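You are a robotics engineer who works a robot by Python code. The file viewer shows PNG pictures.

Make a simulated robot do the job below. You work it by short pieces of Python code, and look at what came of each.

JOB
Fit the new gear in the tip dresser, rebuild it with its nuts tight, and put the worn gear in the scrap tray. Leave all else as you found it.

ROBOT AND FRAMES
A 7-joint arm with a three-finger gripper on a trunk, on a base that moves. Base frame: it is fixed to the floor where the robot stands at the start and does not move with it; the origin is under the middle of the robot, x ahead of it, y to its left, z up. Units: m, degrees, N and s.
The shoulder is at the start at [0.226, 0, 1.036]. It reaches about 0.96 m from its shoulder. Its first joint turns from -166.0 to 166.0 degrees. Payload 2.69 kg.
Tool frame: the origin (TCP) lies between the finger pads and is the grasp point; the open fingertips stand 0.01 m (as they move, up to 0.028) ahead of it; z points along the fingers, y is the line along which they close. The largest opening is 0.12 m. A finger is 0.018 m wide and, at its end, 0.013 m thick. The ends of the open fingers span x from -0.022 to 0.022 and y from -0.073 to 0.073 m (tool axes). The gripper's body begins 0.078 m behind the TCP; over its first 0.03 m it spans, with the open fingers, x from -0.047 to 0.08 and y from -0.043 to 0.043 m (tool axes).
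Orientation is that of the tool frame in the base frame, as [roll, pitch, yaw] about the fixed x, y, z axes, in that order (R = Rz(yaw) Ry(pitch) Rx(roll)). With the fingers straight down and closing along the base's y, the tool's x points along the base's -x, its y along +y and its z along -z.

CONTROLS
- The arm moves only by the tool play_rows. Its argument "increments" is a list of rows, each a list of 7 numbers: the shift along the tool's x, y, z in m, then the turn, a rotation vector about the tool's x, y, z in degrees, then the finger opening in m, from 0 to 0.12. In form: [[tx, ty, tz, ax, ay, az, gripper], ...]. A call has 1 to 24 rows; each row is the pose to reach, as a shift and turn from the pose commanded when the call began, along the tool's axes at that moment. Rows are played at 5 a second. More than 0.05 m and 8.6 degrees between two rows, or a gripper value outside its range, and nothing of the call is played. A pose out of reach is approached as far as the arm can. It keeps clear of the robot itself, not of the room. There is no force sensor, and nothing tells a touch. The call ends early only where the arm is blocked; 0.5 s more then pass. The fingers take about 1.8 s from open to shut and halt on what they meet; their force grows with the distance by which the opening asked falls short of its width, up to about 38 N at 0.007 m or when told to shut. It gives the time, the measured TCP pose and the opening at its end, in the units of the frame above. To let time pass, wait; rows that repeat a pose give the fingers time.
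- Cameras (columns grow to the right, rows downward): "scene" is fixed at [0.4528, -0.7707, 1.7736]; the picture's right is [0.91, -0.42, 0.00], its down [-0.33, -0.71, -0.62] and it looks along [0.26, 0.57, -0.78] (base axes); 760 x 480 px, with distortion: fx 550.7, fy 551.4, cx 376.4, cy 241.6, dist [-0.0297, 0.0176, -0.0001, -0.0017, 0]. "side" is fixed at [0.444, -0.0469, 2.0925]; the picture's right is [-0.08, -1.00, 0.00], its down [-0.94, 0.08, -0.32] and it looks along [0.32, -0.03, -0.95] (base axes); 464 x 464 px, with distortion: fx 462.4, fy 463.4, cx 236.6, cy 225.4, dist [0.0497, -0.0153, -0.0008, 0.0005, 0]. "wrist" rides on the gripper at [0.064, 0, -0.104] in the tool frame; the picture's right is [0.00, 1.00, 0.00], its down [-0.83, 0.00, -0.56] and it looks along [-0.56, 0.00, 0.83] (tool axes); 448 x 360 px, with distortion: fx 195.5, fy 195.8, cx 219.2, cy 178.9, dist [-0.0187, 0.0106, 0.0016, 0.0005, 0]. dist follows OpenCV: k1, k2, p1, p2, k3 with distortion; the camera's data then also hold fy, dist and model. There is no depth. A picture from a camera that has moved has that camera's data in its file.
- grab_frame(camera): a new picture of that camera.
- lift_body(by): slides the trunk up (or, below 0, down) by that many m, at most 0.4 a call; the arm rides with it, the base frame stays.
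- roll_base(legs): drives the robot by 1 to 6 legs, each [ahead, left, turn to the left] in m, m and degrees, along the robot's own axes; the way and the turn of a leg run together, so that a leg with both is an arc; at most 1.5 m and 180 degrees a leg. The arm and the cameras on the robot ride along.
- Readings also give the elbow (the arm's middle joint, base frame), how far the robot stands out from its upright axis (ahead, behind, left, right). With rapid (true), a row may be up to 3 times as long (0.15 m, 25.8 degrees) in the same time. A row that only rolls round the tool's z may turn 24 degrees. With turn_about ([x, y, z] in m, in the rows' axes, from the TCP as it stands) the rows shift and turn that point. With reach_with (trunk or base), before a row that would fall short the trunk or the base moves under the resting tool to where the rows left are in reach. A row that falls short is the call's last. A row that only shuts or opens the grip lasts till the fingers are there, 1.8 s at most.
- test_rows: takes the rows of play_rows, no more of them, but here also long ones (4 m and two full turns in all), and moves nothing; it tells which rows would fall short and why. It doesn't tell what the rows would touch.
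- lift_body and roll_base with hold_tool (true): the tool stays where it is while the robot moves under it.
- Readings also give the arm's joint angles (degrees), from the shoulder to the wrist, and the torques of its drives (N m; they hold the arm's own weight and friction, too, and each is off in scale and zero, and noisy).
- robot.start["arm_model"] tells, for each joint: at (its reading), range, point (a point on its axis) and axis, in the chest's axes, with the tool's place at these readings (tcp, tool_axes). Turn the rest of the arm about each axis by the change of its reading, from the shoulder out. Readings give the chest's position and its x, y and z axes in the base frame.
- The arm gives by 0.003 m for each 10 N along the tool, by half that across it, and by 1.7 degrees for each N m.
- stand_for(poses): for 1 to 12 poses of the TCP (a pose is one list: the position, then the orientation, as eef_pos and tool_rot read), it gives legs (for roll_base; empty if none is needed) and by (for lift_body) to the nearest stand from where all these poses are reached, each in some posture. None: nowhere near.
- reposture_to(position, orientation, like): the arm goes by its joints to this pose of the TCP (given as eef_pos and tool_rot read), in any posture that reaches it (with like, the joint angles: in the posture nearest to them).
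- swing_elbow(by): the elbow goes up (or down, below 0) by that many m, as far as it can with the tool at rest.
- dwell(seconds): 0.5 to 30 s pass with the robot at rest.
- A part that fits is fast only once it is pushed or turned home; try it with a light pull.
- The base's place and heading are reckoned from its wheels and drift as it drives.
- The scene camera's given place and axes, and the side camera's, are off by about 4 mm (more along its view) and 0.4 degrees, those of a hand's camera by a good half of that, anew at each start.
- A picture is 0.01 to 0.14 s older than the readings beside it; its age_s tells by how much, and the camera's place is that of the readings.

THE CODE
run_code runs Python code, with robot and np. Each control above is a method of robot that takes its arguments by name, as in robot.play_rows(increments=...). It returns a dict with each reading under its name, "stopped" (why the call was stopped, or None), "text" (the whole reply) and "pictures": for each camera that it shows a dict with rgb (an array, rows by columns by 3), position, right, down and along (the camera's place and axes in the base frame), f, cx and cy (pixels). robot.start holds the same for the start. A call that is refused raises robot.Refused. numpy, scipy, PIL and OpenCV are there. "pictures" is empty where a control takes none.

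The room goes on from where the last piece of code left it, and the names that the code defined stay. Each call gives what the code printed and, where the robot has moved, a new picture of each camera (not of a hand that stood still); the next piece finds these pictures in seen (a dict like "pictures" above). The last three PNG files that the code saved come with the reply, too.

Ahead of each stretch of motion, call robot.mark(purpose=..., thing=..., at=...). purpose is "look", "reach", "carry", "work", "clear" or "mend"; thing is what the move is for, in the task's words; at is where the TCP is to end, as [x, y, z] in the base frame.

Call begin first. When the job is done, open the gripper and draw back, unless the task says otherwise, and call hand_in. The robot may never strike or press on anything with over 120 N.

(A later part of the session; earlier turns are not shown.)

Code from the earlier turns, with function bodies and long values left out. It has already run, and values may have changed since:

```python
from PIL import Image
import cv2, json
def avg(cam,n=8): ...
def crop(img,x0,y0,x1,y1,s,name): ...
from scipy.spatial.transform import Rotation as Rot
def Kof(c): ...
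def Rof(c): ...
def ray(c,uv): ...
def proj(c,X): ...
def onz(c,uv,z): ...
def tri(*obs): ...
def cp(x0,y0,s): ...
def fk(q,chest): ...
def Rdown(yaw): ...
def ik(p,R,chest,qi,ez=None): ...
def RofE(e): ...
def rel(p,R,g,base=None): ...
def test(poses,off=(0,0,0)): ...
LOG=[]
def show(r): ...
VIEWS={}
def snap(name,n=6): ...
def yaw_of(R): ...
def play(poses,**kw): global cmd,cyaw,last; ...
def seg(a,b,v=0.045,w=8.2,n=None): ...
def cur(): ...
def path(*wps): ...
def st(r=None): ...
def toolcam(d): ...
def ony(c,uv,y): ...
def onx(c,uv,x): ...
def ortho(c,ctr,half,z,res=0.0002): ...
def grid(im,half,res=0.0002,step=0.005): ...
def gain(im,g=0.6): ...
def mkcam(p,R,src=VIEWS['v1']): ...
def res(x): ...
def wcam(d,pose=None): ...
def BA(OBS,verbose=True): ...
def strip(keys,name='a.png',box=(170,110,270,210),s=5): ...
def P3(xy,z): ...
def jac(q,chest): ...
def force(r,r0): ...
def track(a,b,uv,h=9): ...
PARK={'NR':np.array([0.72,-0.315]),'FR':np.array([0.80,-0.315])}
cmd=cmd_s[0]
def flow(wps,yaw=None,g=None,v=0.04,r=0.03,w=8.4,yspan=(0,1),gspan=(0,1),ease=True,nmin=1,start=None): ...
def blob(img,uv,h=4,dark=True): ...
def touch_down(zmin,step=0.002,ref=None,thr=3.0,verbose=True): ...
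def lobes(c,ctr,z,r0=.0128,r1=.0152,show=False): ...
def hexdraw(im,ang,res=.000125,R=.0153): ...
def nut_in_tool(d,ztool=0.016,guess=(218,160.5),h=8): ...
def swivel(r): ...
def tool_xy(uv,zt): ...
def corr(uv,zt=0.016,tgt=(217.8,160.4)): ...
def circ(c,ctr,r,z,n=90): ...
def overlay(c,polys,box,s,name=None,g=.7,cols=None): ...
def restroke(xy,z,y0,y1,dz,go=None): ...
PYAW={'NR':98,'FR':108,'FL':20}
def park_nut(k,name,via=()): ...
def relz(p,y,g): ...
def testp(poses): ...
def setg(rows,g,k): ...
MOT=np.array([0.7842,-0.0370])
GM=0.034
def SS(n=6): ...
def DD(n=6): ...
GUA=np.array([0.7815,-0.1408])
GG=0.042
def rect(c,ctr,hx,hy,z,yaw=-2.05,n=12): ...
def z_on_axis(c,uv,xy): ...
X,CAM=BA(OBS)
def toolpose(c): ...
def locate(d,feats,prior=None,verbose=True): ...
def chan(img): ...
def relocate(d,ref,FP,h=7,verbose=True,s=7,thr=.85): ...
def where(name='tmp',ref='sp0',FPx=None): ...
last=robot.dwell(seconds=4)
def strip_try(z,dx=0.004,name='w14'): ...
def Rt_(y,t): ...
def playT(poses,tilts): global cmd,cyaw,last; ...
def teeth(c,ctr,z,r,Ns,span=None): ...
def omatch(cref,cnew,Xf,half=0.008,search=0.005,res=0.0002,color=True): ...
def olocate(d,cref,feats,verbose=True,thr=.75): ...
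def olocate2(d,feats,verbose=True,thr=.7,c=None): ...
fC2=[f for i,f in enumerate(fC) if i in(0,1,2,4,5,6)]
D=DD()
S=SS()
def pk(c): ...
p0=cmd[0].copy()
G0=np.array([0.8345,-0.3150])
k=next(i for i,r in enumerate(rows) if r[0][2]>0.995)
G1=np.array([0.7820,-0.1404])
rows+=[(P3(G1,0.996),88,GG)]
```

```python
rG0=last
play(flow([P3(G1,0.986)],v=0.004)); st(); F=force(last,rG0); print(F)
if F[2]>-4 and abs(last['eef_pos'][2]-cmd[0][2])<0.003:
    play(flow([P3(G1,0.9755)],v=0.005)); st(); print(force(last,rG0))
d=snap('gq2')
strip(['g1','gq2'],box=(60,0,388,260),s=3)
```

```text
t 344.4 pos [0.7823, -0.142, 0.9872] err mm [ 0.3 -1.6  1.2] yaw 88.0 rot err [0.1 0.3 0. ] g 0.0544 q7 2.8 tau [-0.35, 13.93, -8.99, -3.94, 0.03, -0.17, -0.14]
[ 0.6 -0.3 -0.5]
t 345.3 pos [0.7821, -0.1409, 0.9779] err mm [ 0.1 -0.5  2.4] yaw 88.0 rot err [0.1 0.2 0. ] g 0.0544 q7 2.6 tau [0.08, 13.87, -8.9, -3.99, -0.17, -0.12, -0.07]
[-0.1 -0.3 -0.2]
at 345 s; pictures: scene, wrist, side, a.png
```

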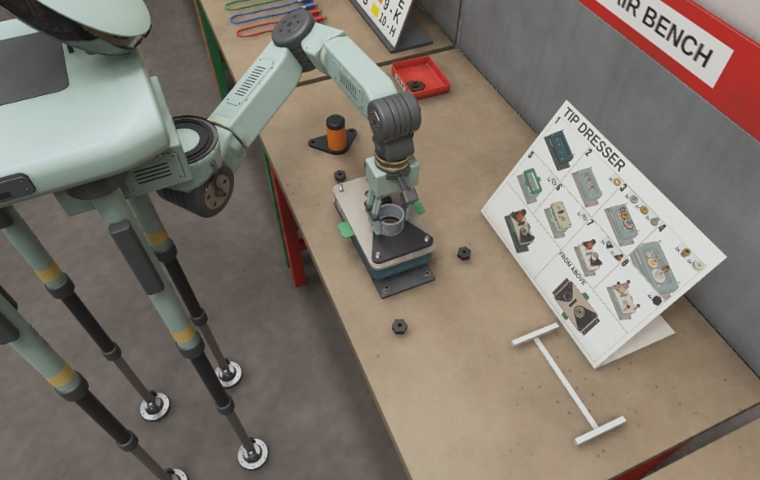

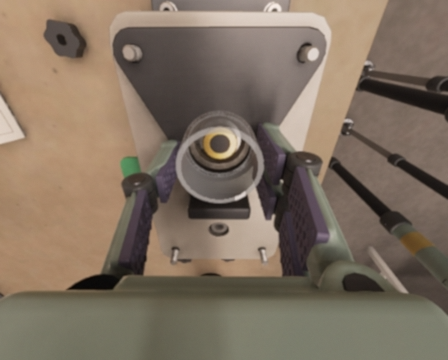

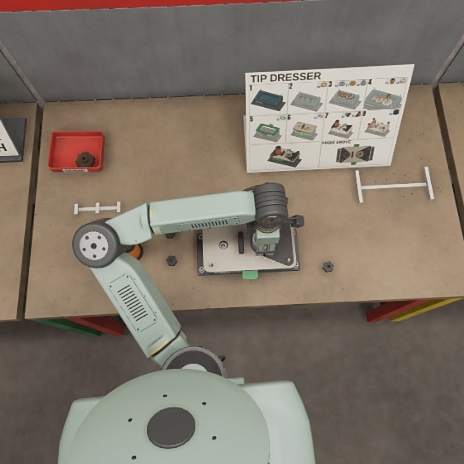

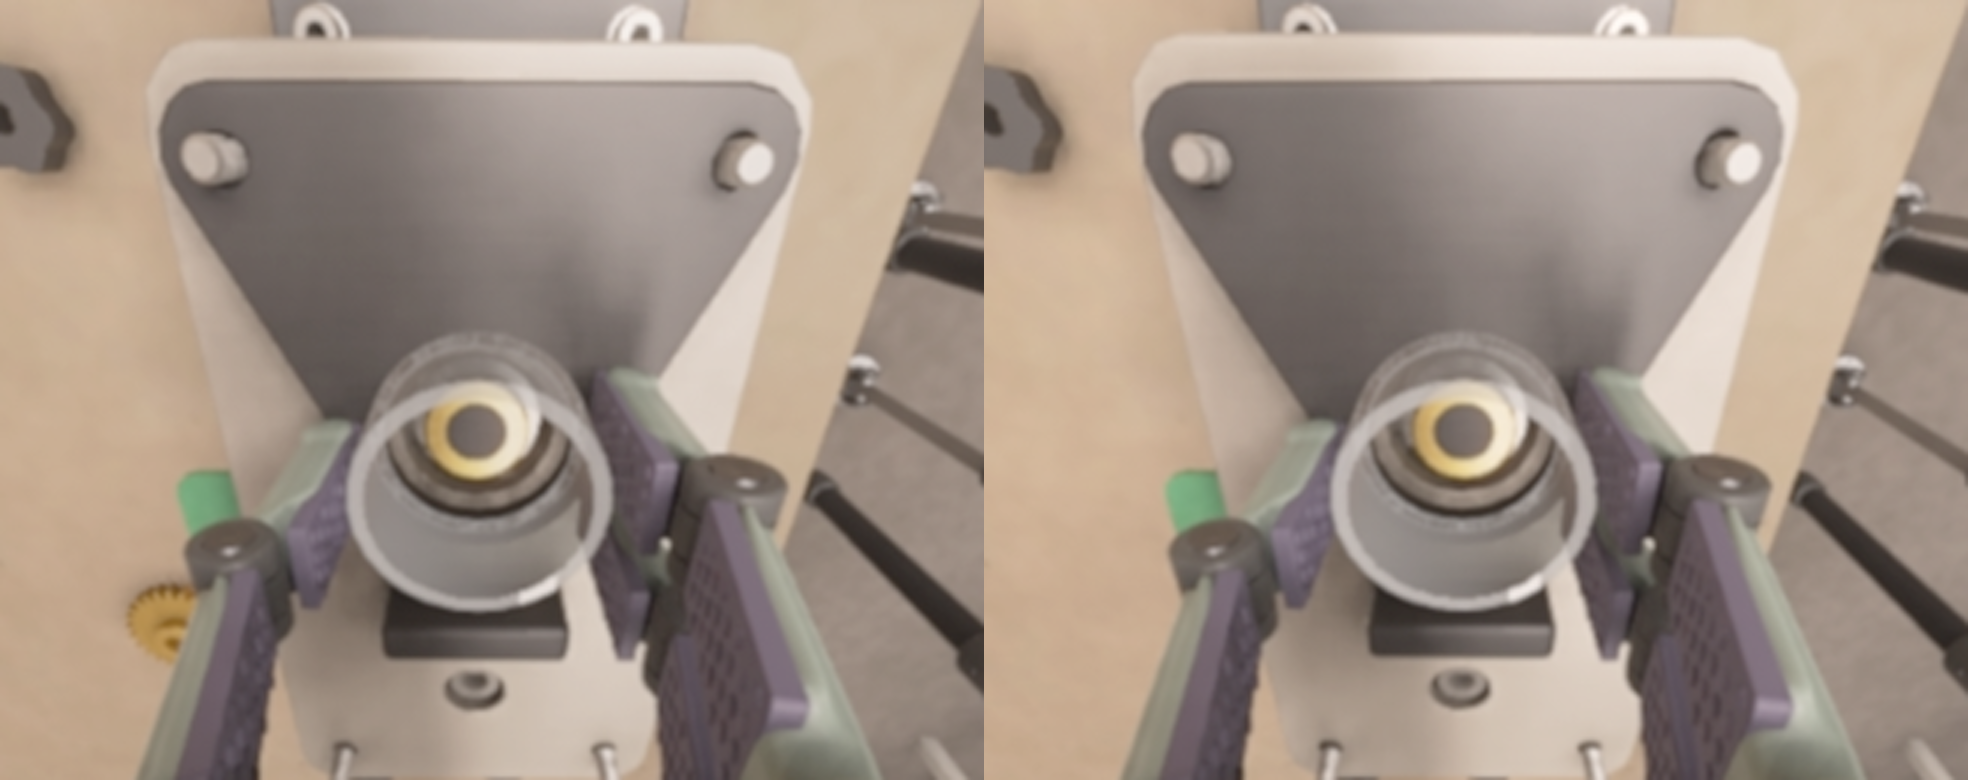

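```python
for i,(p,y,g,r) in enumerate(LOG[:118]):
    e=np.degrees(Rot.from_matrix(RofE(r['tool_rot'])@Rdown(y).T).as_rotvec())
    print(i,r['clock'],p.round(4),round(y),g,r['grip_width'],((np.array(r['eef_pos'])-p)*1000).round(1),e.round(1),'q7',r['joint angles'][6],'t7',r['joint torques'][6],'elb',np.round(r['elbow'],2),r["joints allow a turn about the tool's z of"])
    if r['clock']>215: break
```

```text
elb [0.79 0.14 1.13] [50.0, -310.0]
14 41.6 [ 0.726  -0.2006  0.9793] 248 0.016 0.028 [-1.  -2.1  1.1] [-0.1  0.1  0.4] q7 -167.7 t7 -0.07 elb [0.75 0.16 1.2 ] [350.0, -10.0]
15 46.0 [ 0.72  -0.315  0.895] 98 0.016 0.028 [ 0.3 -1.2  0.9] [0.1 0.1 0.1] q7 -28.7 t7 -0.05 elb [0.81 0.03 1.08] [200.0, -150.0]
16 47.9 [ 0.72   -0.315   0.8815] 98 0.016 0.028 [-0.4 -1.   0.6] [0.1 0.1 0.2] q7 -26.7 t7 -0.13 elb [0.8  0.04 1.14] [200.0, -150.0]
17 48.5 [ 0.72   -0.315   0.8795] 98 0.016 0.028 [-0.6 -1.2  2.6] [0.1 0.1 0.2] q7 -26.8 t7 -0.02 elb [0.8  0.04 1.14] [200.0, -150.0]
18 49.3 [ 0.72   -0.315   0.8795] 98 0.04 0.0394 [-1.1 -1.5  0. ] [-0.   0.1  0.2] q7 -26.9 t7 -0.11 elb [0.8  0.04 1.14] [200.0, -150.0]
19 53.5 [ 0.8297 -0.2043  0.9704] -32 0.04 0.0394 [-0.8  0.7  0.9] [-0.1  0.3  0.1] q7 123.5 t7 -0.04 elb [0.79 0.15 1.13] [50.0, -300.0]
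20 54.6 [ 0.831  -0.2044  0.9704] -32 0.016 0.0283 [-1.4  0.4  0.6] [-0.1  0.3  0.2] q7 123.5 t7 -0.03 elb [0.79 0.15 1.13] [50.0, -300.0]
21 57.8 [ 0.831  -0.2044  0.9716] 258 0.016 0.0283 [-1.4  0.1 -0.2] [0.1 0.2 0.1] q7 -163.1 t7 -0.13 elb [0.76 0.15 1.18] [340.0, -10.0]
22 62.4 [ 0.831  -0.2044  0.9716] -42 0.016 0.0288 [-0.7 -0.1  2.2] [-0.1  0.2  0.1] q7 133.7 t7 -0.14 elb [0.79 0.15 1.13] [40.0, -310.0]
23 65.5 [ 0.831  -0.2044  0.9728] 258 0.016 0.0283 [-1.8 -0.1  0.7] [-0.1 -0.1  0.3] q7 -162.5 t7 -0.15 elb [0.76 0.15 1.19] [340.0, -10.0]
24 70.1 [ 0.8304 -0.2044  0.9728] -42 0.016 0.0283 [ 1.  -0.5  1. ] [-0.1  0.2 -0.3] q7 134.1 t7 -0.14 elb [0.78 0.15 1.14] [40.0, -310.0]
25 73.2 [ 0.8304 -0.2044  0.9741] 258 0.016 0.0281 [-2.2 -0.8  1.9] [-0.3  0.3  0.2] q7 -162.1 t7 -0.16 elb [0.76 0.15 1.2 ] [340.0, -10.0]
26 77.8 [ 0.8304 -0.2044  0.9741] -42 0.016 0.0278 [-0.8  0.   0.7] [-0.1  0.2 -0.1] q7 134.2 t7 -0.02 elb [0.78 0.15 1.14] [40.0, -310.0]
27 80.9 [ 0.8304 -0.2044  0.9781] 258 0.016 0.0278 [-0.5 -0.1 -1.6] [0.  0.2 0.3] q7 -163.1 t7 -0.13 elb [0.77 0.15 1.19] [340.0, -10.0]
28 85.3 [ 0.8304 -0.2044  0.9754] -42 0.016 0.0279 [-0.6 -0.3  2.1] [-0.1 -0.1  0.1] q7 133.4 t7 -0.07 elb [0.79 0.15 1.13] [40.0, -310.0]
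29 88.3 [ 0.8304 -0.2044  0.9794] 258 0.016 0.0279 [-0.9 -0.3  0.4] [0.1 0.1 0.3] q7 -162.7 t7 0.03 elb [0.76 0.15 1.19] [340.0, -10.0]
30 93.1 [ 0.92  -0.215  0.883] 108 0.016 0.0279 [ 0.4 -0.5  1.6] [-0.1  0.3  0.2] q7 -4.8 t7 -0.05 elb [0.8  0.12 1.08] [170.0, -170.0]
31 93.4 [ 0.92  -0.215  0.88 ] 108 0.016 0.0279 [ 0.1 -0.5  1.5] [-0.1  0.2  0.3] q7 -4.8 t7 -0.12 elb [0.8  0.12 1.08] [170.0, -170.0]
32 94.2 [ 0.92  -0.215  0.88 ] 108 0.04 0.04 [-0.1 -0.8  0.8] [-0.2  0.2  0.3] q7 -4.9 t7 -0.06 elb [0.8  0.12 1.08] [170.0, -170.0]
33 98.5 [ 0.8368 -0.0043  0.988 ] -32 0.037 0.0384 [-0.2 -0.6  1.1] [-0.1  0.1 -0. ] q7 143.6 t7 -0.2 elb [0.68 0.31 1.13] [30.0, -320.0]
34 99.3 [ 0.8368 -0.0043  0.9704] -32 0.037 0.0384 [-0.8  0.4 -1.4] [-0.   0.   0.1] q7 143.7 t7 -0.13 elb [0.68 0.31 1.13] [30.0, -320.0]
35 101.8 [ 0.8368 -0.0043  0.9708] 67 0.016 0.0276 [0.  1.3 0. ] [-0.1 -0.1  0.8] q7 47.8 t7 -0.13 elb [0.65 0.31 1.18] [130.0, -220.0]
36 106.4 [ 0.8368 -0.0043  0.9713] 67 0.016 0.0284 [-1.1  2.   2.7] [-0.1 -0.1  0.8] q7 47.4 t7 -0.13 elb [0.66 0.31 1.17] [130.0, -220.0]
37 110.9 [ 0.8369 -0.0036  0.9718] 67 0.016 0.028 [-1.  -1.2  1.4] [-0.1 -0.1  0.1] q7 48.4 t7 -0.09 elb [0.65 0.31 1.18] [130.0, -220.0]
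38 115.4 [ 0.8369 -0.0036  0.9723] 67 0.016 0.028 [-1.8 -0.7  0.9] [0. 0. 0.] q7 48.0 t7 -0.15 elb [0.66 0.31 1.17] [130.0, -220.0]
39 120.0 [ 0.8369 -0.0036  0.9728] 67 0.016 0.0276 [-0.2 -0.5  0.6] [-0.2 -0.1  0.2] q7 48.1 t7 -0.17 elb [0.65 0.31 1.18] [130.0, -220.0]
40 124.8 [ 0.8369 -0.0036  0.9733] 67 0.016 0.0279 [-0.9 -0.7  0. ] [-0.3 -0.2  0.2] q7 48.5 t7 -0.06 elb [0.65 0.31 1.18] [130.0, -220.0]
41 129.3 [ 0.8369 -0.0036  0.9738] 67 0.016 0.0279 [-1.  -0.8  0.2] [-0.3  0.   0. ] q7 48.2 t7 -0.16 elb [0.66 0.31 1.17] [130.0, -220.0]
42 133.8 [ 0.8369 -0.0036  0.9743] 67 0.016 0.0276 [-1.5 -0.8  0.6] [-0.3 -0.1  0. ] q7 48.3 t7 -0.13 elb [0.65 0.31 1.18] [130.0, -220.0]
43 138.4 [ 0.8369 -0.0036  0.9748] 67 0.016 0.0279 [ 0.1 -1.1  1.6] [-0.2 -0.1  0.2] q7 47.9 t7 -0.11 elb [0.65 0.31 1.17] [130.0, -220.0]
44 143.0 [ 0.8369 -0.0036  0.9753] 67 0.016 0.0284 [-1.8 -1.3  0.5] [-0.3  0.   0.2] q7 48.4 t7 -0.18 elb [0.65 0.31 1.18] [130.0, -220.0]
45 147.5 [ 0.8369 -0.0036  0.9788] 67 0.016 0.028 [-1.4 -1.  -3.2] [-0.3 -0.1  0.3] q7 48.2 t7 -0.15 elb [0.65 0.31 1.18] [130.0, -220.0]
46 152.1 [ 0.8369 -0.0036  0.9793] 67 0.016 0.028 [-0.6 -1.1 -2.9] [-0.5  0.1  0.1] q7 48.3 t7 -0.21 elb [0.65 0.31 1.17] [130.0, -220.0]
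47 156.8 [ 0.8369 -0.0036  0.9798] 67 0.016 0.0284 [-0.3 -0.6  0. ] [-0.2  0.1 -0. ] q7 48.5 t7 -0.03 elb [0.65 0.3  1.18] [130.0, -220.0]
48 159.4 [0.85  0.11  0.883] 20 0.016 0.0284 [-1.5 -0.5  2.6] [-0.2  0.2  0.1] q7 108.3 t7 -0.09 elb [0.6  0.37 1.08] [60.0, -200.0]
49 159.9 [0.85 0.11 0.88] 20 0.016 0.0284 [-0.9 -0.1  0.9] [0.1 0.1 0.1] q7 108.4 t7 -0.13 elb [0.6  0.37 1.08] [60.0, -210.0]
50 160.6 [0.85  0.11  0.877] 20 0.016 0.0284 [-1.  -0.5  4.9] [-0.  -0.   0.1] q7 108.5 t7 -0.09 elb [0.6  0.37 1.08] [60.0, -220.0]
51 161.3 [0.85   0.11   0.8798] 20 0.037 0.037 [-1.2 -0.4 -0.4] [-0.  -0.   0.1] q7 108.4 t7 -0.06 elb [0.6  0.37 1.08] [60.0, -210.0]
52 163.7 [ 0.7325 -0.0009  0.988 ] -32 0.037 0.037 [-2.3 -1.9  0.3] [ 0.1 -0.2  0.1] q7 133.8 t7 -0.09 elb [0.63 0.33 1.15] [40.0, -50.0]
53 164.5 [ 0.734  -0.0006  0.9704] -32 0.037 0.037 [-1.9  0.5  0.9] [-0.1 -0.   0.2] q7 133.8 t7 -0.18 elb [0.63 0.34 1.14] [40.0, -60.0]
54 167.0 [ 0.7338 -0.0014  0.9708] 54 0.016 0.0277 [0.2 1.2 1.5] [ 0.2 -0.3  0.4] q7 50.5 t7 -0.2 elb [0.61 0.34 1.17] [130.0, -40.0]
55 168.6 [ 0.7338 -0.0014  0.9713] 178 0.016 0.0277 [-3.1  1.6  1.3] [0.  0.3 0.5] q7 -72.9 t7 -0.13 elb [0.61 0.34 1.17] [250.0, -30.0]
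56 172.6 [ 0.7333 -0.0007  0.9713] -62 0.016 0.0277 [-2.6 -0.3  1.6] [-0.3  0.3  0.2] q7 160.3 t7 -0.05 elb [0.65 0.34 1.11] [10.0, -90.0]
57 175.3 [ 0.7333 -0.0007  0.9723] 178 0.016 0.0277 [-1.8  0.9 -0.2] [0.  0.1 0.4] q7 -72.7 t7 -0.07 elb [0.6  0.34 1.18] [250.0, -30.0]
58 179.3 [ 0.7333 -0.0007  0.9723] -62 0.016 0.0284 [-1.1 -1.   1.5] [-0.1  0.2  0.3] q7 160.1 t7 -0.19 elb [0.65 0.34 1.1 ] [10.0, -90.0]
59 182.0 [ 0.7333 -0.0007  0.9733] 178 0.016 0.0284 [-2.  -0.1  1.3] [-0.1  0.2  0. ] q7 -72.3 t7 -0.15 elb [0.6  0.34 1.18] [250.0, -30.0]
60 186.4 [ 0.7333 -0.0007  0.9733] -62 0.016 0.0277 [-1.8 -0.4  0.8] [-0.3  0.2  0.2] q7 160.1 t7 -0.03 elb [0.65 0.33 1.1 ] [10.0, -90.0]
61 189.2 [ 0.7333 -0.0007  0.9743] 178 0.016 0.0277 [-2.2  0.9  0.3] [0.2 0.1 0.3] q7 -72.4 t7 -0.13 elb [0.6  0.34 1.18] [250.0, -30.0]
62 193.3 [ 0.7333 -0.0007  0.9743] -62 0.016 0.0282 [-1.7 -2.1  0.7] [-0.1  0.3 -0.2] q7 160.4 t7 -0.04 elb [0.65 0.34 1.1 ] [10.0, -90.0]
63 196.1 [ 0.7333 -0.0007  0.9753] 178 0.016 0.0282 [-1.9  0.9 -0.2] [0.2 0.2 0.4] q7 -72.4 t7 -0.1 elb [0.61 0.34 1.18] [250.0, -30.0]
64 200.1 [ 0.7333 -0.0007  0.9753] -62 0.016 0.0282 [-0.9 -0.2  1.2] [-0.1  0.   0.1] q7 160.1 t7 -0.14 elb [0.65 0.33 1.1 ] [10.0, -90.0]
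65 202.8 [ 0.7333 -0.0007  0.9763] 178 0.016 0.0282 [-0.7 -0.3  0.4] [-0.1  0.2  0.2] q7 -72.1 t7 -0.08 elb [0.61 0.34 1.18] [250.0, -30.0]
66 207.1 [ 0.7333 -0.0007  0.9798] 148 0.016 0.0282 [-1.1  1.7  1.8] [-0.2  0.2  0. ] q7 -42.0 t7 0.0 elb [0.6  0.34 1.18] [220.0, -30.0]
67 210.1 [0.77  0.11  0.883] 195 0.016 0.0282 [-1.  -1.7 -1.6] [-0.2  0.   0.2] q7 -69.2 t7 -0.04 elb [0.53 0.38 1.14] [240.0, -70.0]
68 210.5 [0.77   0.11   0.8795] 195 0.016 0.0282 [-1.3 -1.6  1.9] [-0.2  0.   0.2] q7 -69.2 t7 -0.14 elb [0.53 0.38 1.14] [240.0, -70.0]
69 211.2 [0.77  0.11  0.881] 195 0.037 0.0364 [-0.3 -1.6 -0.5] [-0.1  0.1  0.2] q7 -69.3 t7 -0.06 elb [0.53 0.38 1.13] [240.0, -70.0]
70 214.5 [ 0.7835 -0.037   1.    ] 268 0.064 0.0635 [-1.5 -0.2  1. ] [-0.2  0.3  0.1] q7 -161.6 t7 -0.13 elb [0.65 0.3  1.19] [340.0, -10.0]
71 215.5 [ 0.7842 -0.037   1.    ] 268 0.034 0.0452 [-0.1 -1.6  0.2] [-0.2  0.3 -0. ] q7 -161.4 t7 -0.07 elb [0.65 0.3  1.19] [340.0, -10.0]
at 345 s; pictures: none, as the robot has not moved
```

```python
def pl(a,b):
  for i in range(a,b):
    p,y,g,r=LOG[i]
    e=np.degrees(Rot.from_matrix(RofE(r['tool_rot'])@Rdown(y).T).as_rotvec())
    print(i,r['clock'],p.round(4),round(y),g,r['grip_width'],((np.array(r['eef_pos'])-p)*1000).round(1),e.round(1),'q7',r['joint angles'][6],'t7',r['joint torques'][6],'elb',np.round(r['elbow'],2),r["joints allow a turn about the tool's z of"])
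pl(0,15); pl(70,80)
```

```text
0 4.2 [ 0.735 -0.19   1.07 ] -30 0.05 0.0498 [-0.3  2.7 -2.7] [0.1 0.  0.1] q7 108.9 t7 -0.15 elb [0.77 0.15 1.18] [60.0, -290.0]
1 5.2 [ 0.7256 -0.2     1.002 ] -32 0.04 0.0397 [ 1.9 -1.3  1.4] [0.1 0.  0.3] q7 107.6 t7 -0.04 elb [0.78 0.14 1.15] [70.0, -290.0]
2 6.1 [ 0.7252 -0.1996  0.9685] -32 0.04 0.0397 [ 1.4 -1.4  2.1] [0.1 0.  0.3] q7 106.9 t7 -0.14 elb [0.79 0.15 1.13] [70.0, -290.0]
3 7.0 [ 0.7265 -0.2008  0.9704] -32 0.016 0.0277 [-1.1 -0.8  0. ] [0.1 0.1 0.3] q7 106.9 t7 -0.11 elb [0.79 0.15 1.13] [70.0, -290.0]
4 9.0 [ 0.7265 -0.2008  0.9714] 112 0.016 0.0277 [ 0.2  1.6 -0.7] [-0.1 -0.1  0.1] q7 -33.5 t7 -0.23 elb [0.76 0.16 1.18] [210.0, -140.0]
5 10.7 [ 0.7265 -0.2008  0.9724] 248 0.016 0.0277 [-2.3 -0.3  0.1] [0.  0.1 0.4] q7 -168.5 t7 -0.18 elb [0.76 0.16 1.19] [350.0, -10.0]
6 11.0 [ 0.7265 -0.2008  0.9754] 248 0.016 0.0277 [-2.3 -0.3 -2.9] [0.  0.1 0.5] q7 -168.6 t7 0.02 elb [0.76 0.16 1.19] [350.0, -10.0]
7 15.6 [ 0.7265 -0.2008  0.9714] -52 0.016 0.028 [-0.5  0.6  1.1] [-0.1  0.1 -0. ] q7 126.7 t7 0.01 elb [0.78 0.15 1.13] [50.0, -310.0]
8 18.6 [ 0.7265 -0.2008  0.9754] 248 0.016 0.028 [-1.9 -0.2 -1.8] [-0.1  0.1  0.2] q7 -168.4 t7 -0.12 elb [0.76 0.16 1.19] [350.0, -10.0]
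9 23.2 [ 0.726  -0.2006  0.9726] -52 0.016 0.028 [-0.5 -1.6  1.5] [ 0.  -0.   0.4] q7 126.6 t7 -0.12 elb [0.78 0.15 1.14] [50.0, -310.0]
10 26.4 [ 0.726  -0.2006  0.9766] 248 0.016 0.028 [ 0.2  1.  -1.4] [ 0.1 -0.   0.2] q7 -167.1 t7 -0.17 elb [0.75 0.16 1.21] [350.0, -10.0]
11 30.8 [ 0.726  -0.2006  0.9738] -52 0.016 0.0279 [-0.5 -0.7 -1.3] [0.1 0.1 0.1] q7 126.9 t7 -0.05 elb [0.79 0.15 1.13] [50.0, -310.0]
12 33.9 [ 0.726  -0.2006  0.9778] 248 0.016 0.0279 [ 0.1 -1.  -2.4] [0.  0.1 0.2] q7 -167.7 t7 -0.1 elb [0.75 0.16 1.2 ] [350.0, -10.0]
13 38.5 [ 0.726  -0.2006  0.9753] -52 0.016 0.0284 [ 0.3 -0.2 -0.3] [-0.1  0.   0.1] q7 126.5 t7 -0.13 elb [0.79 0.14 1.13] [50.0, -310.0]
14 41.6 [ 0.726  -0.2006  0.9793] 248 0.016 0.028 [-1.  -2.1  1.1] [-0.1  0.1  0.4] q7 -167.7 t7 -0.07 elb [0.75 0.16 1.2 ] [350.0, -10.0]
70 214.5 [ 0.7835 -0.037   1.    ] 268 0.064 0.0635 [-1.5 -0.2  1. ] [-0.2  0.3  0.1] q7 -161.6 t7 -0.13 elb [0.65 0.3  1.19] [340.0, -10.0]
71 215.5 [ 0.7842 -0.037   1.    ] 268 0.034 0.0452 [-0.1 -1.6  0.2] [-0.2  0.3 -0. ] q7 -161.4 t7 -0.07 elb [0.65 0.3  1.19] [340.0, -10.0]
72 216.7 [ 0.7842 -0.037   1.028 ] 268 0.034 0.0452 [-1.3  0.7  1.7] [-0.3  0.2  0.1] q7 -160.3 t7 -0.01 elb [0.65 0.3  1.21] [340.0, -10.0]
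73 220.7 [0.81  0.215 0.92 ] 268 0.034 0.0452 [-2.3  1.3  2. ] [0.1 0.1 0. ] q7 -122.3 t7 -0.06 elb [0.49 0.39 1.12] [300.0, -50.0]
74 221.3 [0.81  0.215 0.917] 268 0.034 0.0452 [-2.1  0.4  0.8] [0.1 0.1 0. ] q7 -122.5 t7 -0.05 elb [0.49 0.39 1.12] [290.0, -50.0]
75 221.7 [0.81  0.215 0.914] 268 0.034 0.0452 [-2.   0.5  3.7] [ 0.   0.2 -0. ] q7 -122.4 t7 -0.08 elb [0.49 0.39 1.12] [300.0, -50.0]
76 222.6 [0.81  0.215 0.916] 268 0.064 0.0635 [-4.4  0.4  0.4] [0.  0.4 0.1] q7 -122.5 t7 -0.07 elb [0.49 0.39 1.12] [300.0, -50.0]
77 227.8 [ 0.7802 -0.141   0.975 ] 88 0.072 0.0719 [-4.3  0.1  1.9] [ 0.3  0.2 -0.1] q7 0.7 t7 -0.15 elb [0.76 0.22 1.14] [170.0, -180.0]
78 228.4 [ 0.7815 -0.1408  0.975 ] 88 0.072 0.0719 [-0.4  0.7  3.3] [0.2 0.2 0.1] q7 1.0 t7 -0.06 elb [0.75 0.21 1.14] [170.0, -180.0]
79 229.4 [ 0.7815 -0.1408  0.975 ] 88 0.042 0.0544 [-0.3  0.7  3.4] [0.2 0.2 0.1] q7 1.0 t7 -0.06 elb [0.75 0.21 1.14] [170.0, -180.0]
at 345 s; pictures: none, as the robot has not moved
```

```python
play([(P3(G1,0.9745),88,GG)])
robot.mark(purpose="clear",thing="chip guard",at=[G1[0],G1[1],1.02])
play([(P3(G1,0.9750),88,0.072),(P3(G1,0.9750),88,0.072)])
M0=np.array([0.8095,0.2150])
robot.mark(purpose="reach",thing="motor bracket",at=[M0[0],M0[1],0.9165])
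rows=flow([P3(G1,1.03),P3(M0,1.03),P3(M0,0.975)],yaw=268,r=0.03,yspan=(0.08,1))
rows=setg(rows,0.064,10)
print(len(rows),[ (r[0].round(3).tolist(),round(r[1])) for r in rows[:8]])
play(rows)
play(flow([P3(M0,0.9165)],v=0.02)); st()
d=snap('mq0')
strip(['m4','mq0'],box=(0,0,448,360),s=2)
```

```text
24 [([0.782, -0.14, 0.983], 88), ([0.782, -0.14, 0.994], 89), ([0.782, -0.14, 1.007], 97), ([0.782, -0.134, 1.021], 105), ([0.784, -0.119, 1.029], 113), ([0.785, -0.1, 1.03], 121), ([0.787, -0.08, 1.03], 129), ([0.788, -0.058, 1.03], 138)]
t 352.9 pos [0.8044, 0.2141, 0.9165] err mm [-5.1 -0.9  0. ] yaw 268.0 rot err [-0.3  0.  -0. ] g 0.0643 q7 -120.8 tau [-0.32, 14.54, -9.11, -2.94, 0.09, -0.21, -0.11]
at 353 s; pictures: scene, wrist, side, a.png
```

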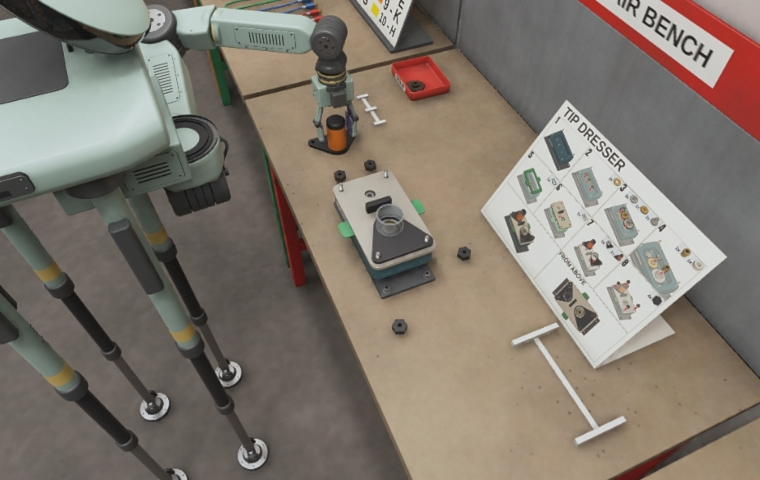

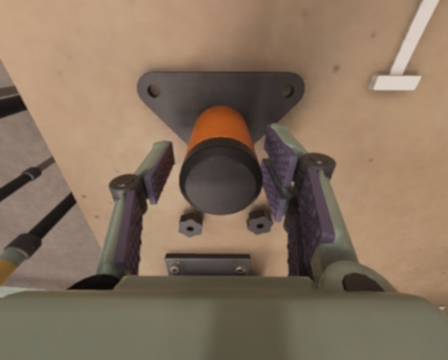

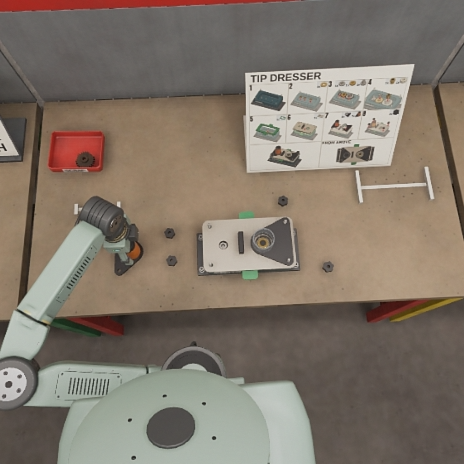

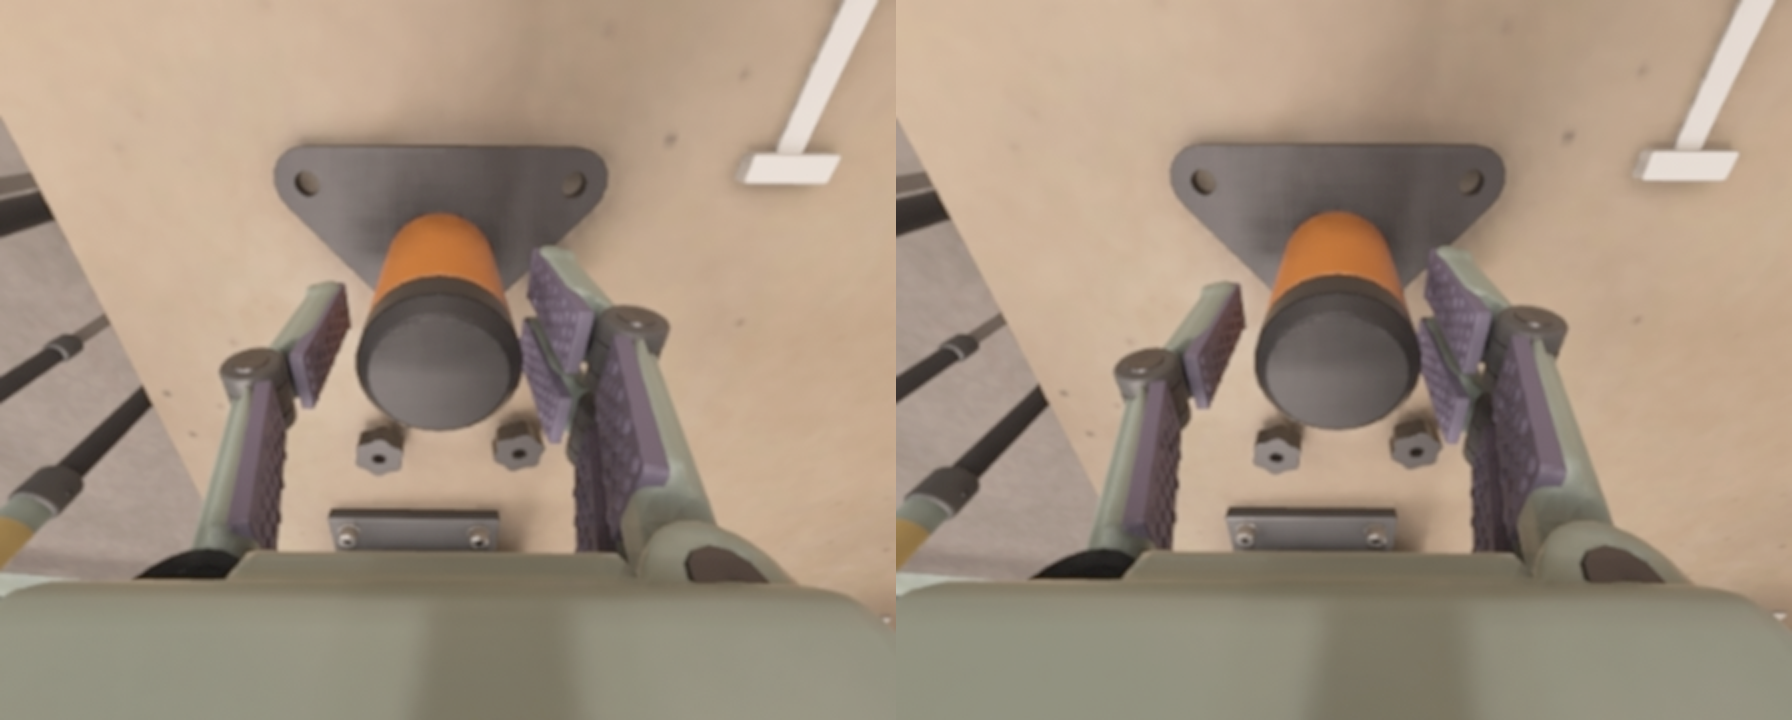

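```python
M0=np.array([0.8102,0.2150])
play([(P3(M0,0.9165),268,GM),(P3(M0,0.9165),268,GM)])
print(last['grip_width'])
assert 0.043<last['grip_width']<0.048
robot.mark(purpose="carry",thing="motor bracket",at=[MOT[0],MOT[1],1.0])
M1=np.array([0.7845,-0.0372])
rows=flow([P3(M0,1.046),P3(M1,1.046),P3(M1,1.025)],r=[0.05,0.018],v=0.035)
rows+=[(P3(M1,1.022),268,GM)]
play(rows); st()
d=snap('mq1'); print(VIEWS['m2']['meas'][0],VIEWS['m1']['meas'][0])
strip(['m2','mq1'],box=(110,40,330,260),s=4)
```

```text
0.0451
t 357.7 pos [0.7839, -0.0368, 1.0236] err mm [-0.6  0.4  1.6] yaw 268 rot err [-0.3  0.   0.1] g 0.0451 q7 -160.2 tau [0.27, 13.32, -9.3, -5.73, 0.12, -0.07, -0.08]
[ 0.7829 -0.0363  1.0297] [ 0.7841 -0.0386  1.0002]
at 358 s; pictures: scene, wrist, side, a.png
```

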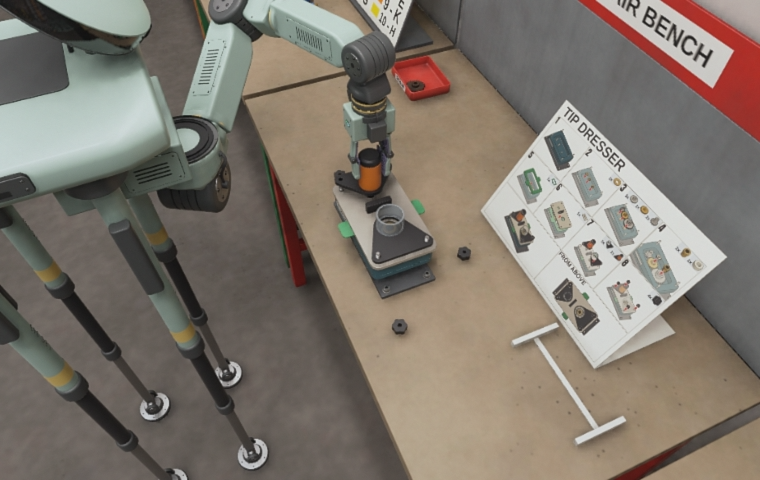

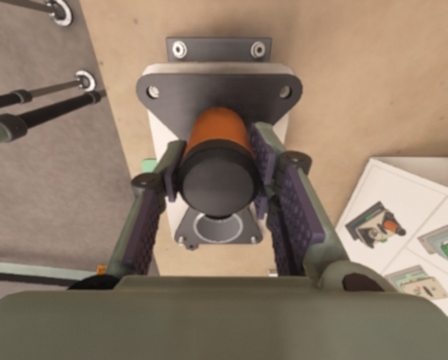

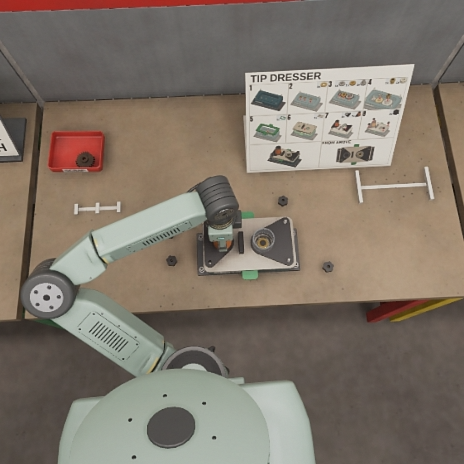

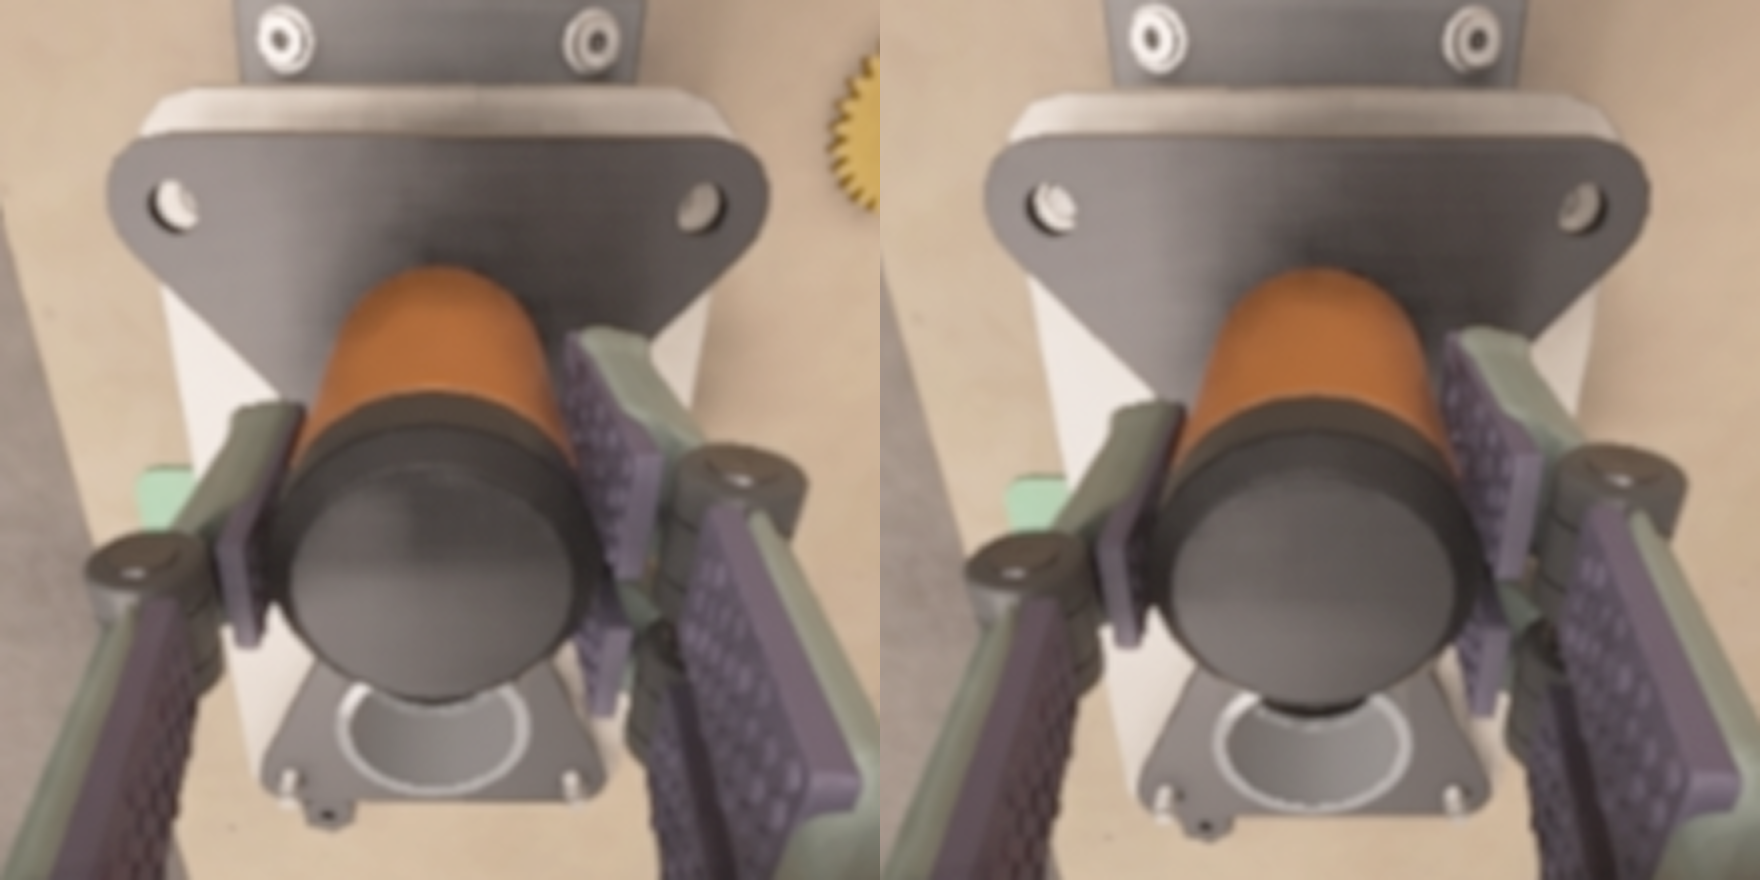

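```python
print([k for k in X.keys()]); print(list(CAM.keys()))
print([(f[1].round(4).tolist(),f[2]) for f in fC2])
strip(['m1','mq1'],box=(130,55,310,125),s=5)
ims=[cv2.resize(gain(VIEWS[k]['rgb'],.7)[25:125,130:310],None,fx=9,fy=9,interpolation=cv2.INTER_CUBIC) for k in ['m1','mq1']]
Image.fromarray(np.vstack(ims)).save('a.png')
```

```text
['NR', 'FR', 'NL', 'FL', 'gear', 'baseNR', 'speck', 'speckA', 'hNR', 'hFR', 'hNL', 'hFL', 'hbase', 'guard', 'motor', 'r1L', 'r2RN', 'r2LN', 'boardTL', 'boardTR', 'scrNR', 'scrFR', 'spacer', 'cutter', 'pinion', 'pNL', 'tabNL', 'tabNR', 'tabFL', 'tabFR', 'sNL', 'sFL', 'sNR', 'sFR']
['D', 'S', 'c0', 'g0', 'm0', 'p0', 'p6', 'sp0', 'v1', 'v2', 'v5', 'v7', 'sp1', 'sp3', 'sp4', 'w0', 'w1', 'w3', 'w11', 'w12', 'w13', 'w14', 'w15', 'w16', 'n4', 'n5', 'n6', 'sq2', 'sq3', 'c1', 'cq2']
[([0.7702, 0.1059, 0.865], 0.008), ([0.8491, 0.1089, 0.865], 0.008), ([0.693, 0.0529, 0.848], 0.008), ([0.951, 0.2484, 0.853], 0.01), ([1.0206, -0.1197, 0.852], 0.01), ([1.0353, -0.4345, 0.875], 0.015)]
at 358 s; pictures: a.png
```

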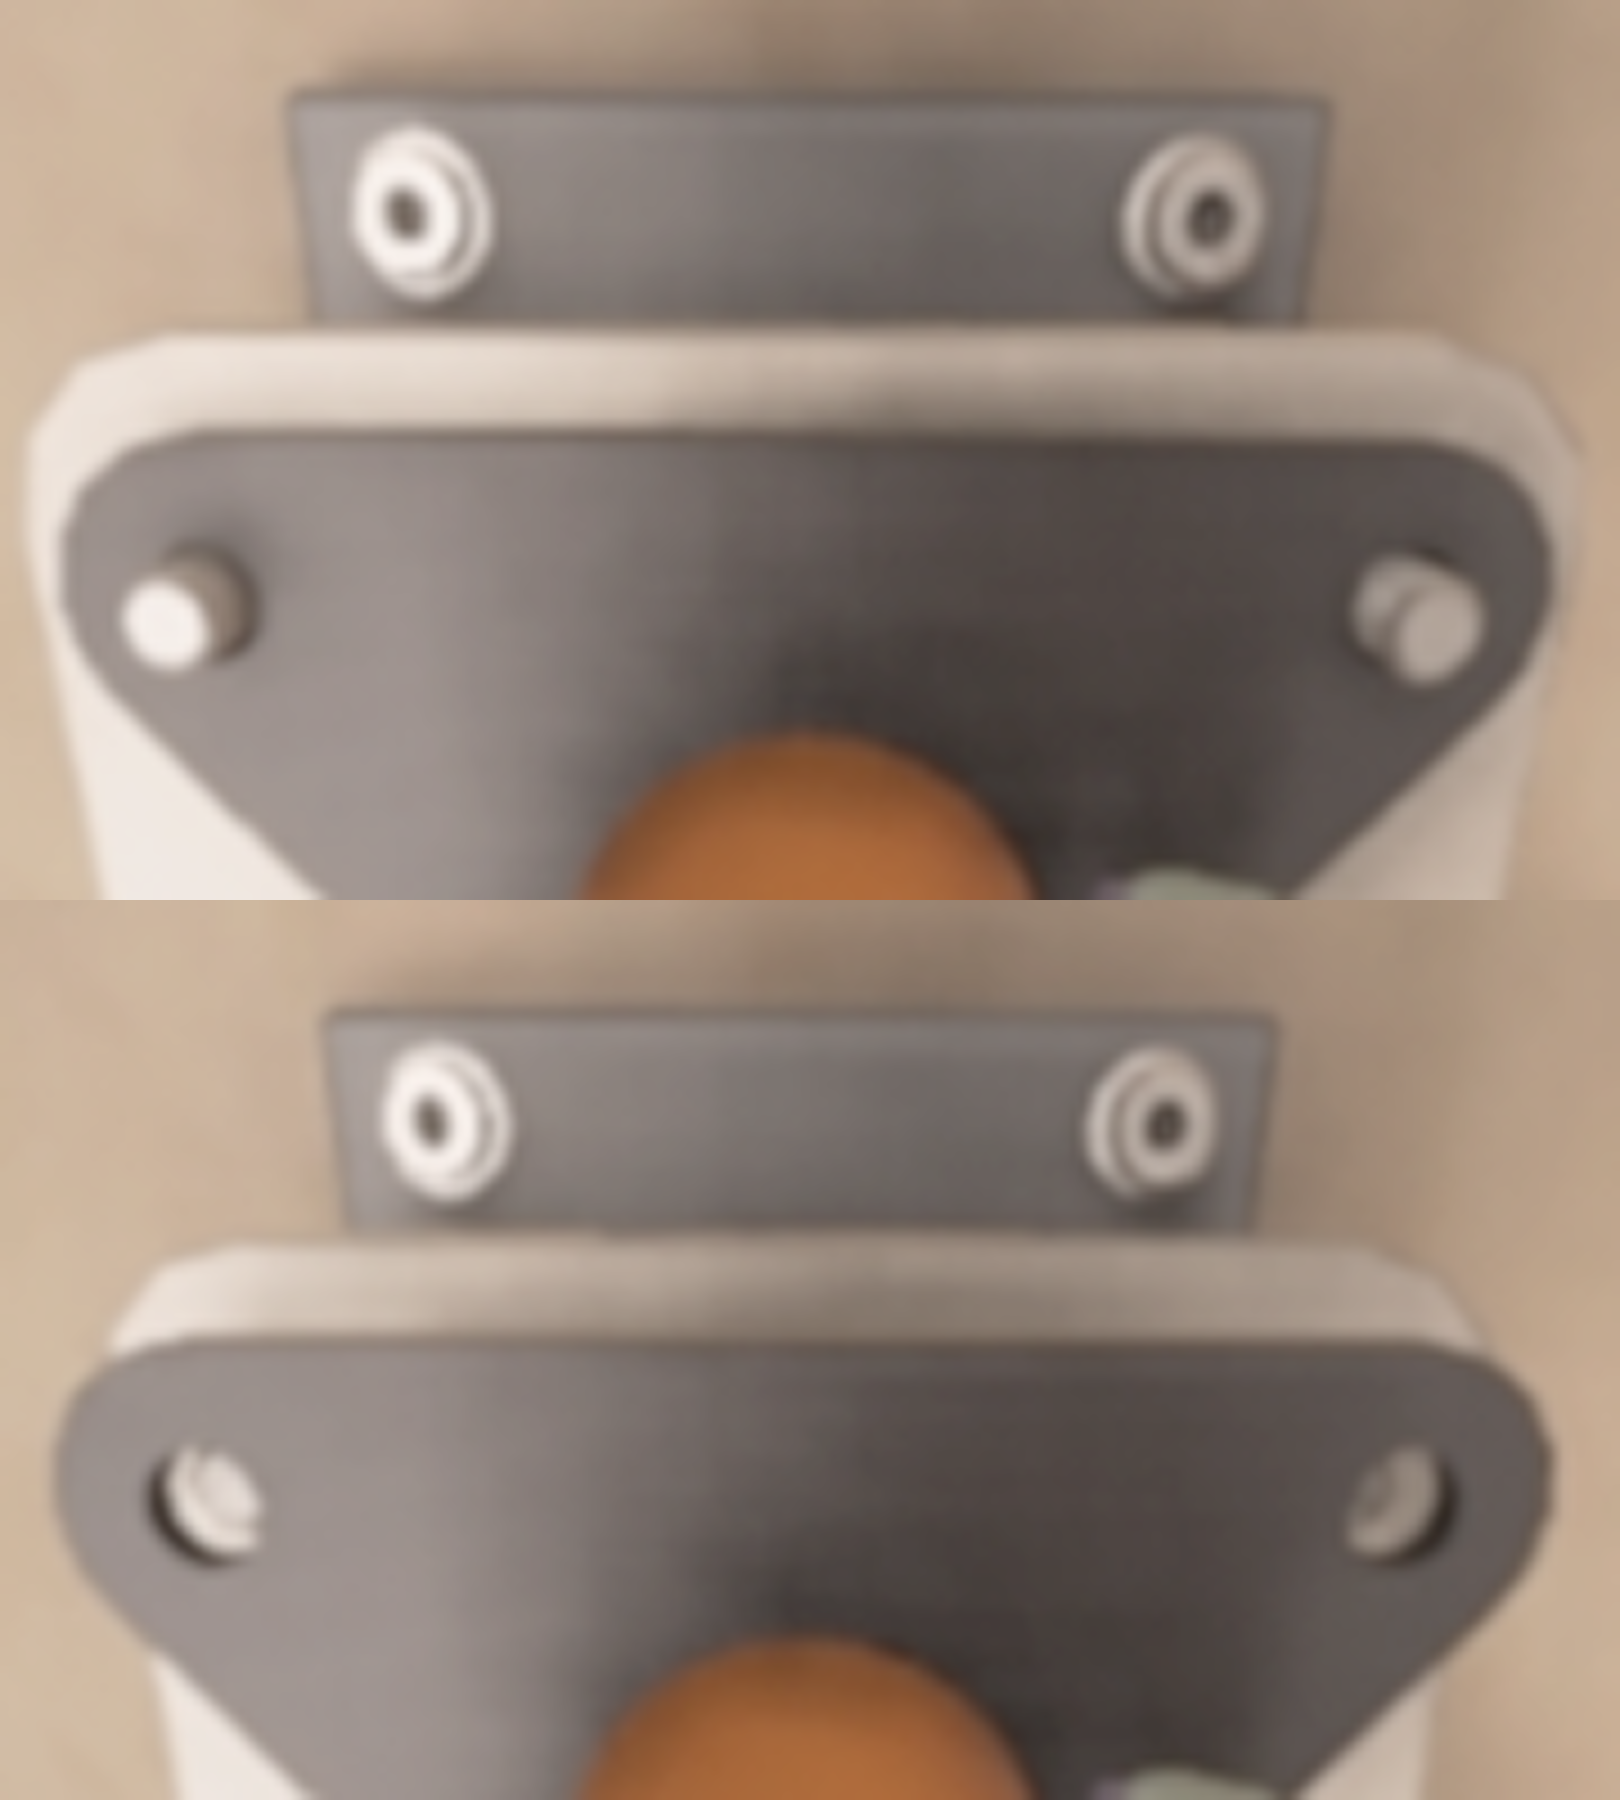

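```python
f=lambda x,y:(x/9+129.5,y/9+24.5)
for nm,h,s_,s1 in [('NL',f(207,605),f(227,592),f(165,623)),('FL',f(1402,603),f(1375,597),f(1432,632))]:
    print(nm,'hole',(tool_xy(h,0.063)*1000).round(1),'stud',(tool_xy(s_,0.0752)*1000).round(1),'stud in m1',(tool_xy(s1,0.052)*1000).round(1))
c0=CAM['m0']
scr=[onz(c0,f(405,215),0.861),onz(c0,f(1210,218),0.861)]
fM=[(c0,x,0.010) for x in scr]+[(c0,X[k],0.012) for k in ['boardTL']]
for k in ['m1','mq1']:
    v=VIEWS[k]; c=wcam(v,v['cmd']); sv=cmd; cmd=list(v['cmd'])
    try: olocate2(v,fM,thr=.6)
    except Exception as e: print(e)
    cmd=sv
```

```text
NL hole [ 34.3 -51.6  63. ] stud [ 33.3 -53.5  75.2] stud in m1 [ 34.8 -51.8  52. ]
FL hole [35.3 52.1 63. ] stud [33.8 53.3 75.2] stud in m1 [35.  51.6 52. ]
tool [ 0.7839 -0.0384  0.9998] -cmd [-0.3 -1.4 -0.2] rot [ 0.17  0.51 -0.11] 3 of 3 resid [[-0.2, 0.1], [0.3, -0.1], [-1718.3, 0.0]]
tool [ 0.7847 -0.038   1.021 ] -cmd [ 0.2 -0.8 -1. ] rot [ 0.24  0.37 -0.14] 3 of 3 resid [[-0.2, 0.1], [0.4, -0.1], [-560.4, 0.0]]
at 358 s; pictures: none, as the robot has not moved
```

```python
rM0=last
M1=np.array([0.7843,-0.0375])
play(flow([P3(M1,1.010)],v=0.004)); st(); F=force(last,rM0); print(F)
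if F[2]>-4 and abs(last['eef_pos'][2]-cmd[0][2])<0.003:
    play(flow([P3(M1,0.9992)],v=0.005)); st(); print(force(last,rM0))
d=snap('mq2')
ims=[cv2.resize(gain(VIEWS[k]['rgb'],.7)[25:125,130:310],None,fx=7,fy=7,interpolation=cv2.INTER_CUBIC) for k in ['m1','mq2']]
Image.fromarray(np.vstack(ims)).save('a.png')
```

```text
t 359.0 pos [0.7824, -0.0381, 1.0113] err mm [-1.9 -0.6  1.3] yaw 268.0 rot err [-0.3  0.   0.1] g 0.0451 q7 -160.6 tau [0.04, 12.86, -9.89, -5.45, 0.09, -0.02, -0.09]
[-0.5  0.1  0.3]
t 359.9 pos [0.783, -0.0382, 0.9995] err mm [-1.3 -0.7  0.3] yaw 268.0 rot err [-0.2  0.   0.1] g 0.0451 q7 -160.9 tau [-0.59, 12.82, -9.53, -4.96, -0.1, 0.02, -0.02]
[-1.2  0.4 -0.8]
at 360 s; pictures: scene, wrist, side, a.png
```

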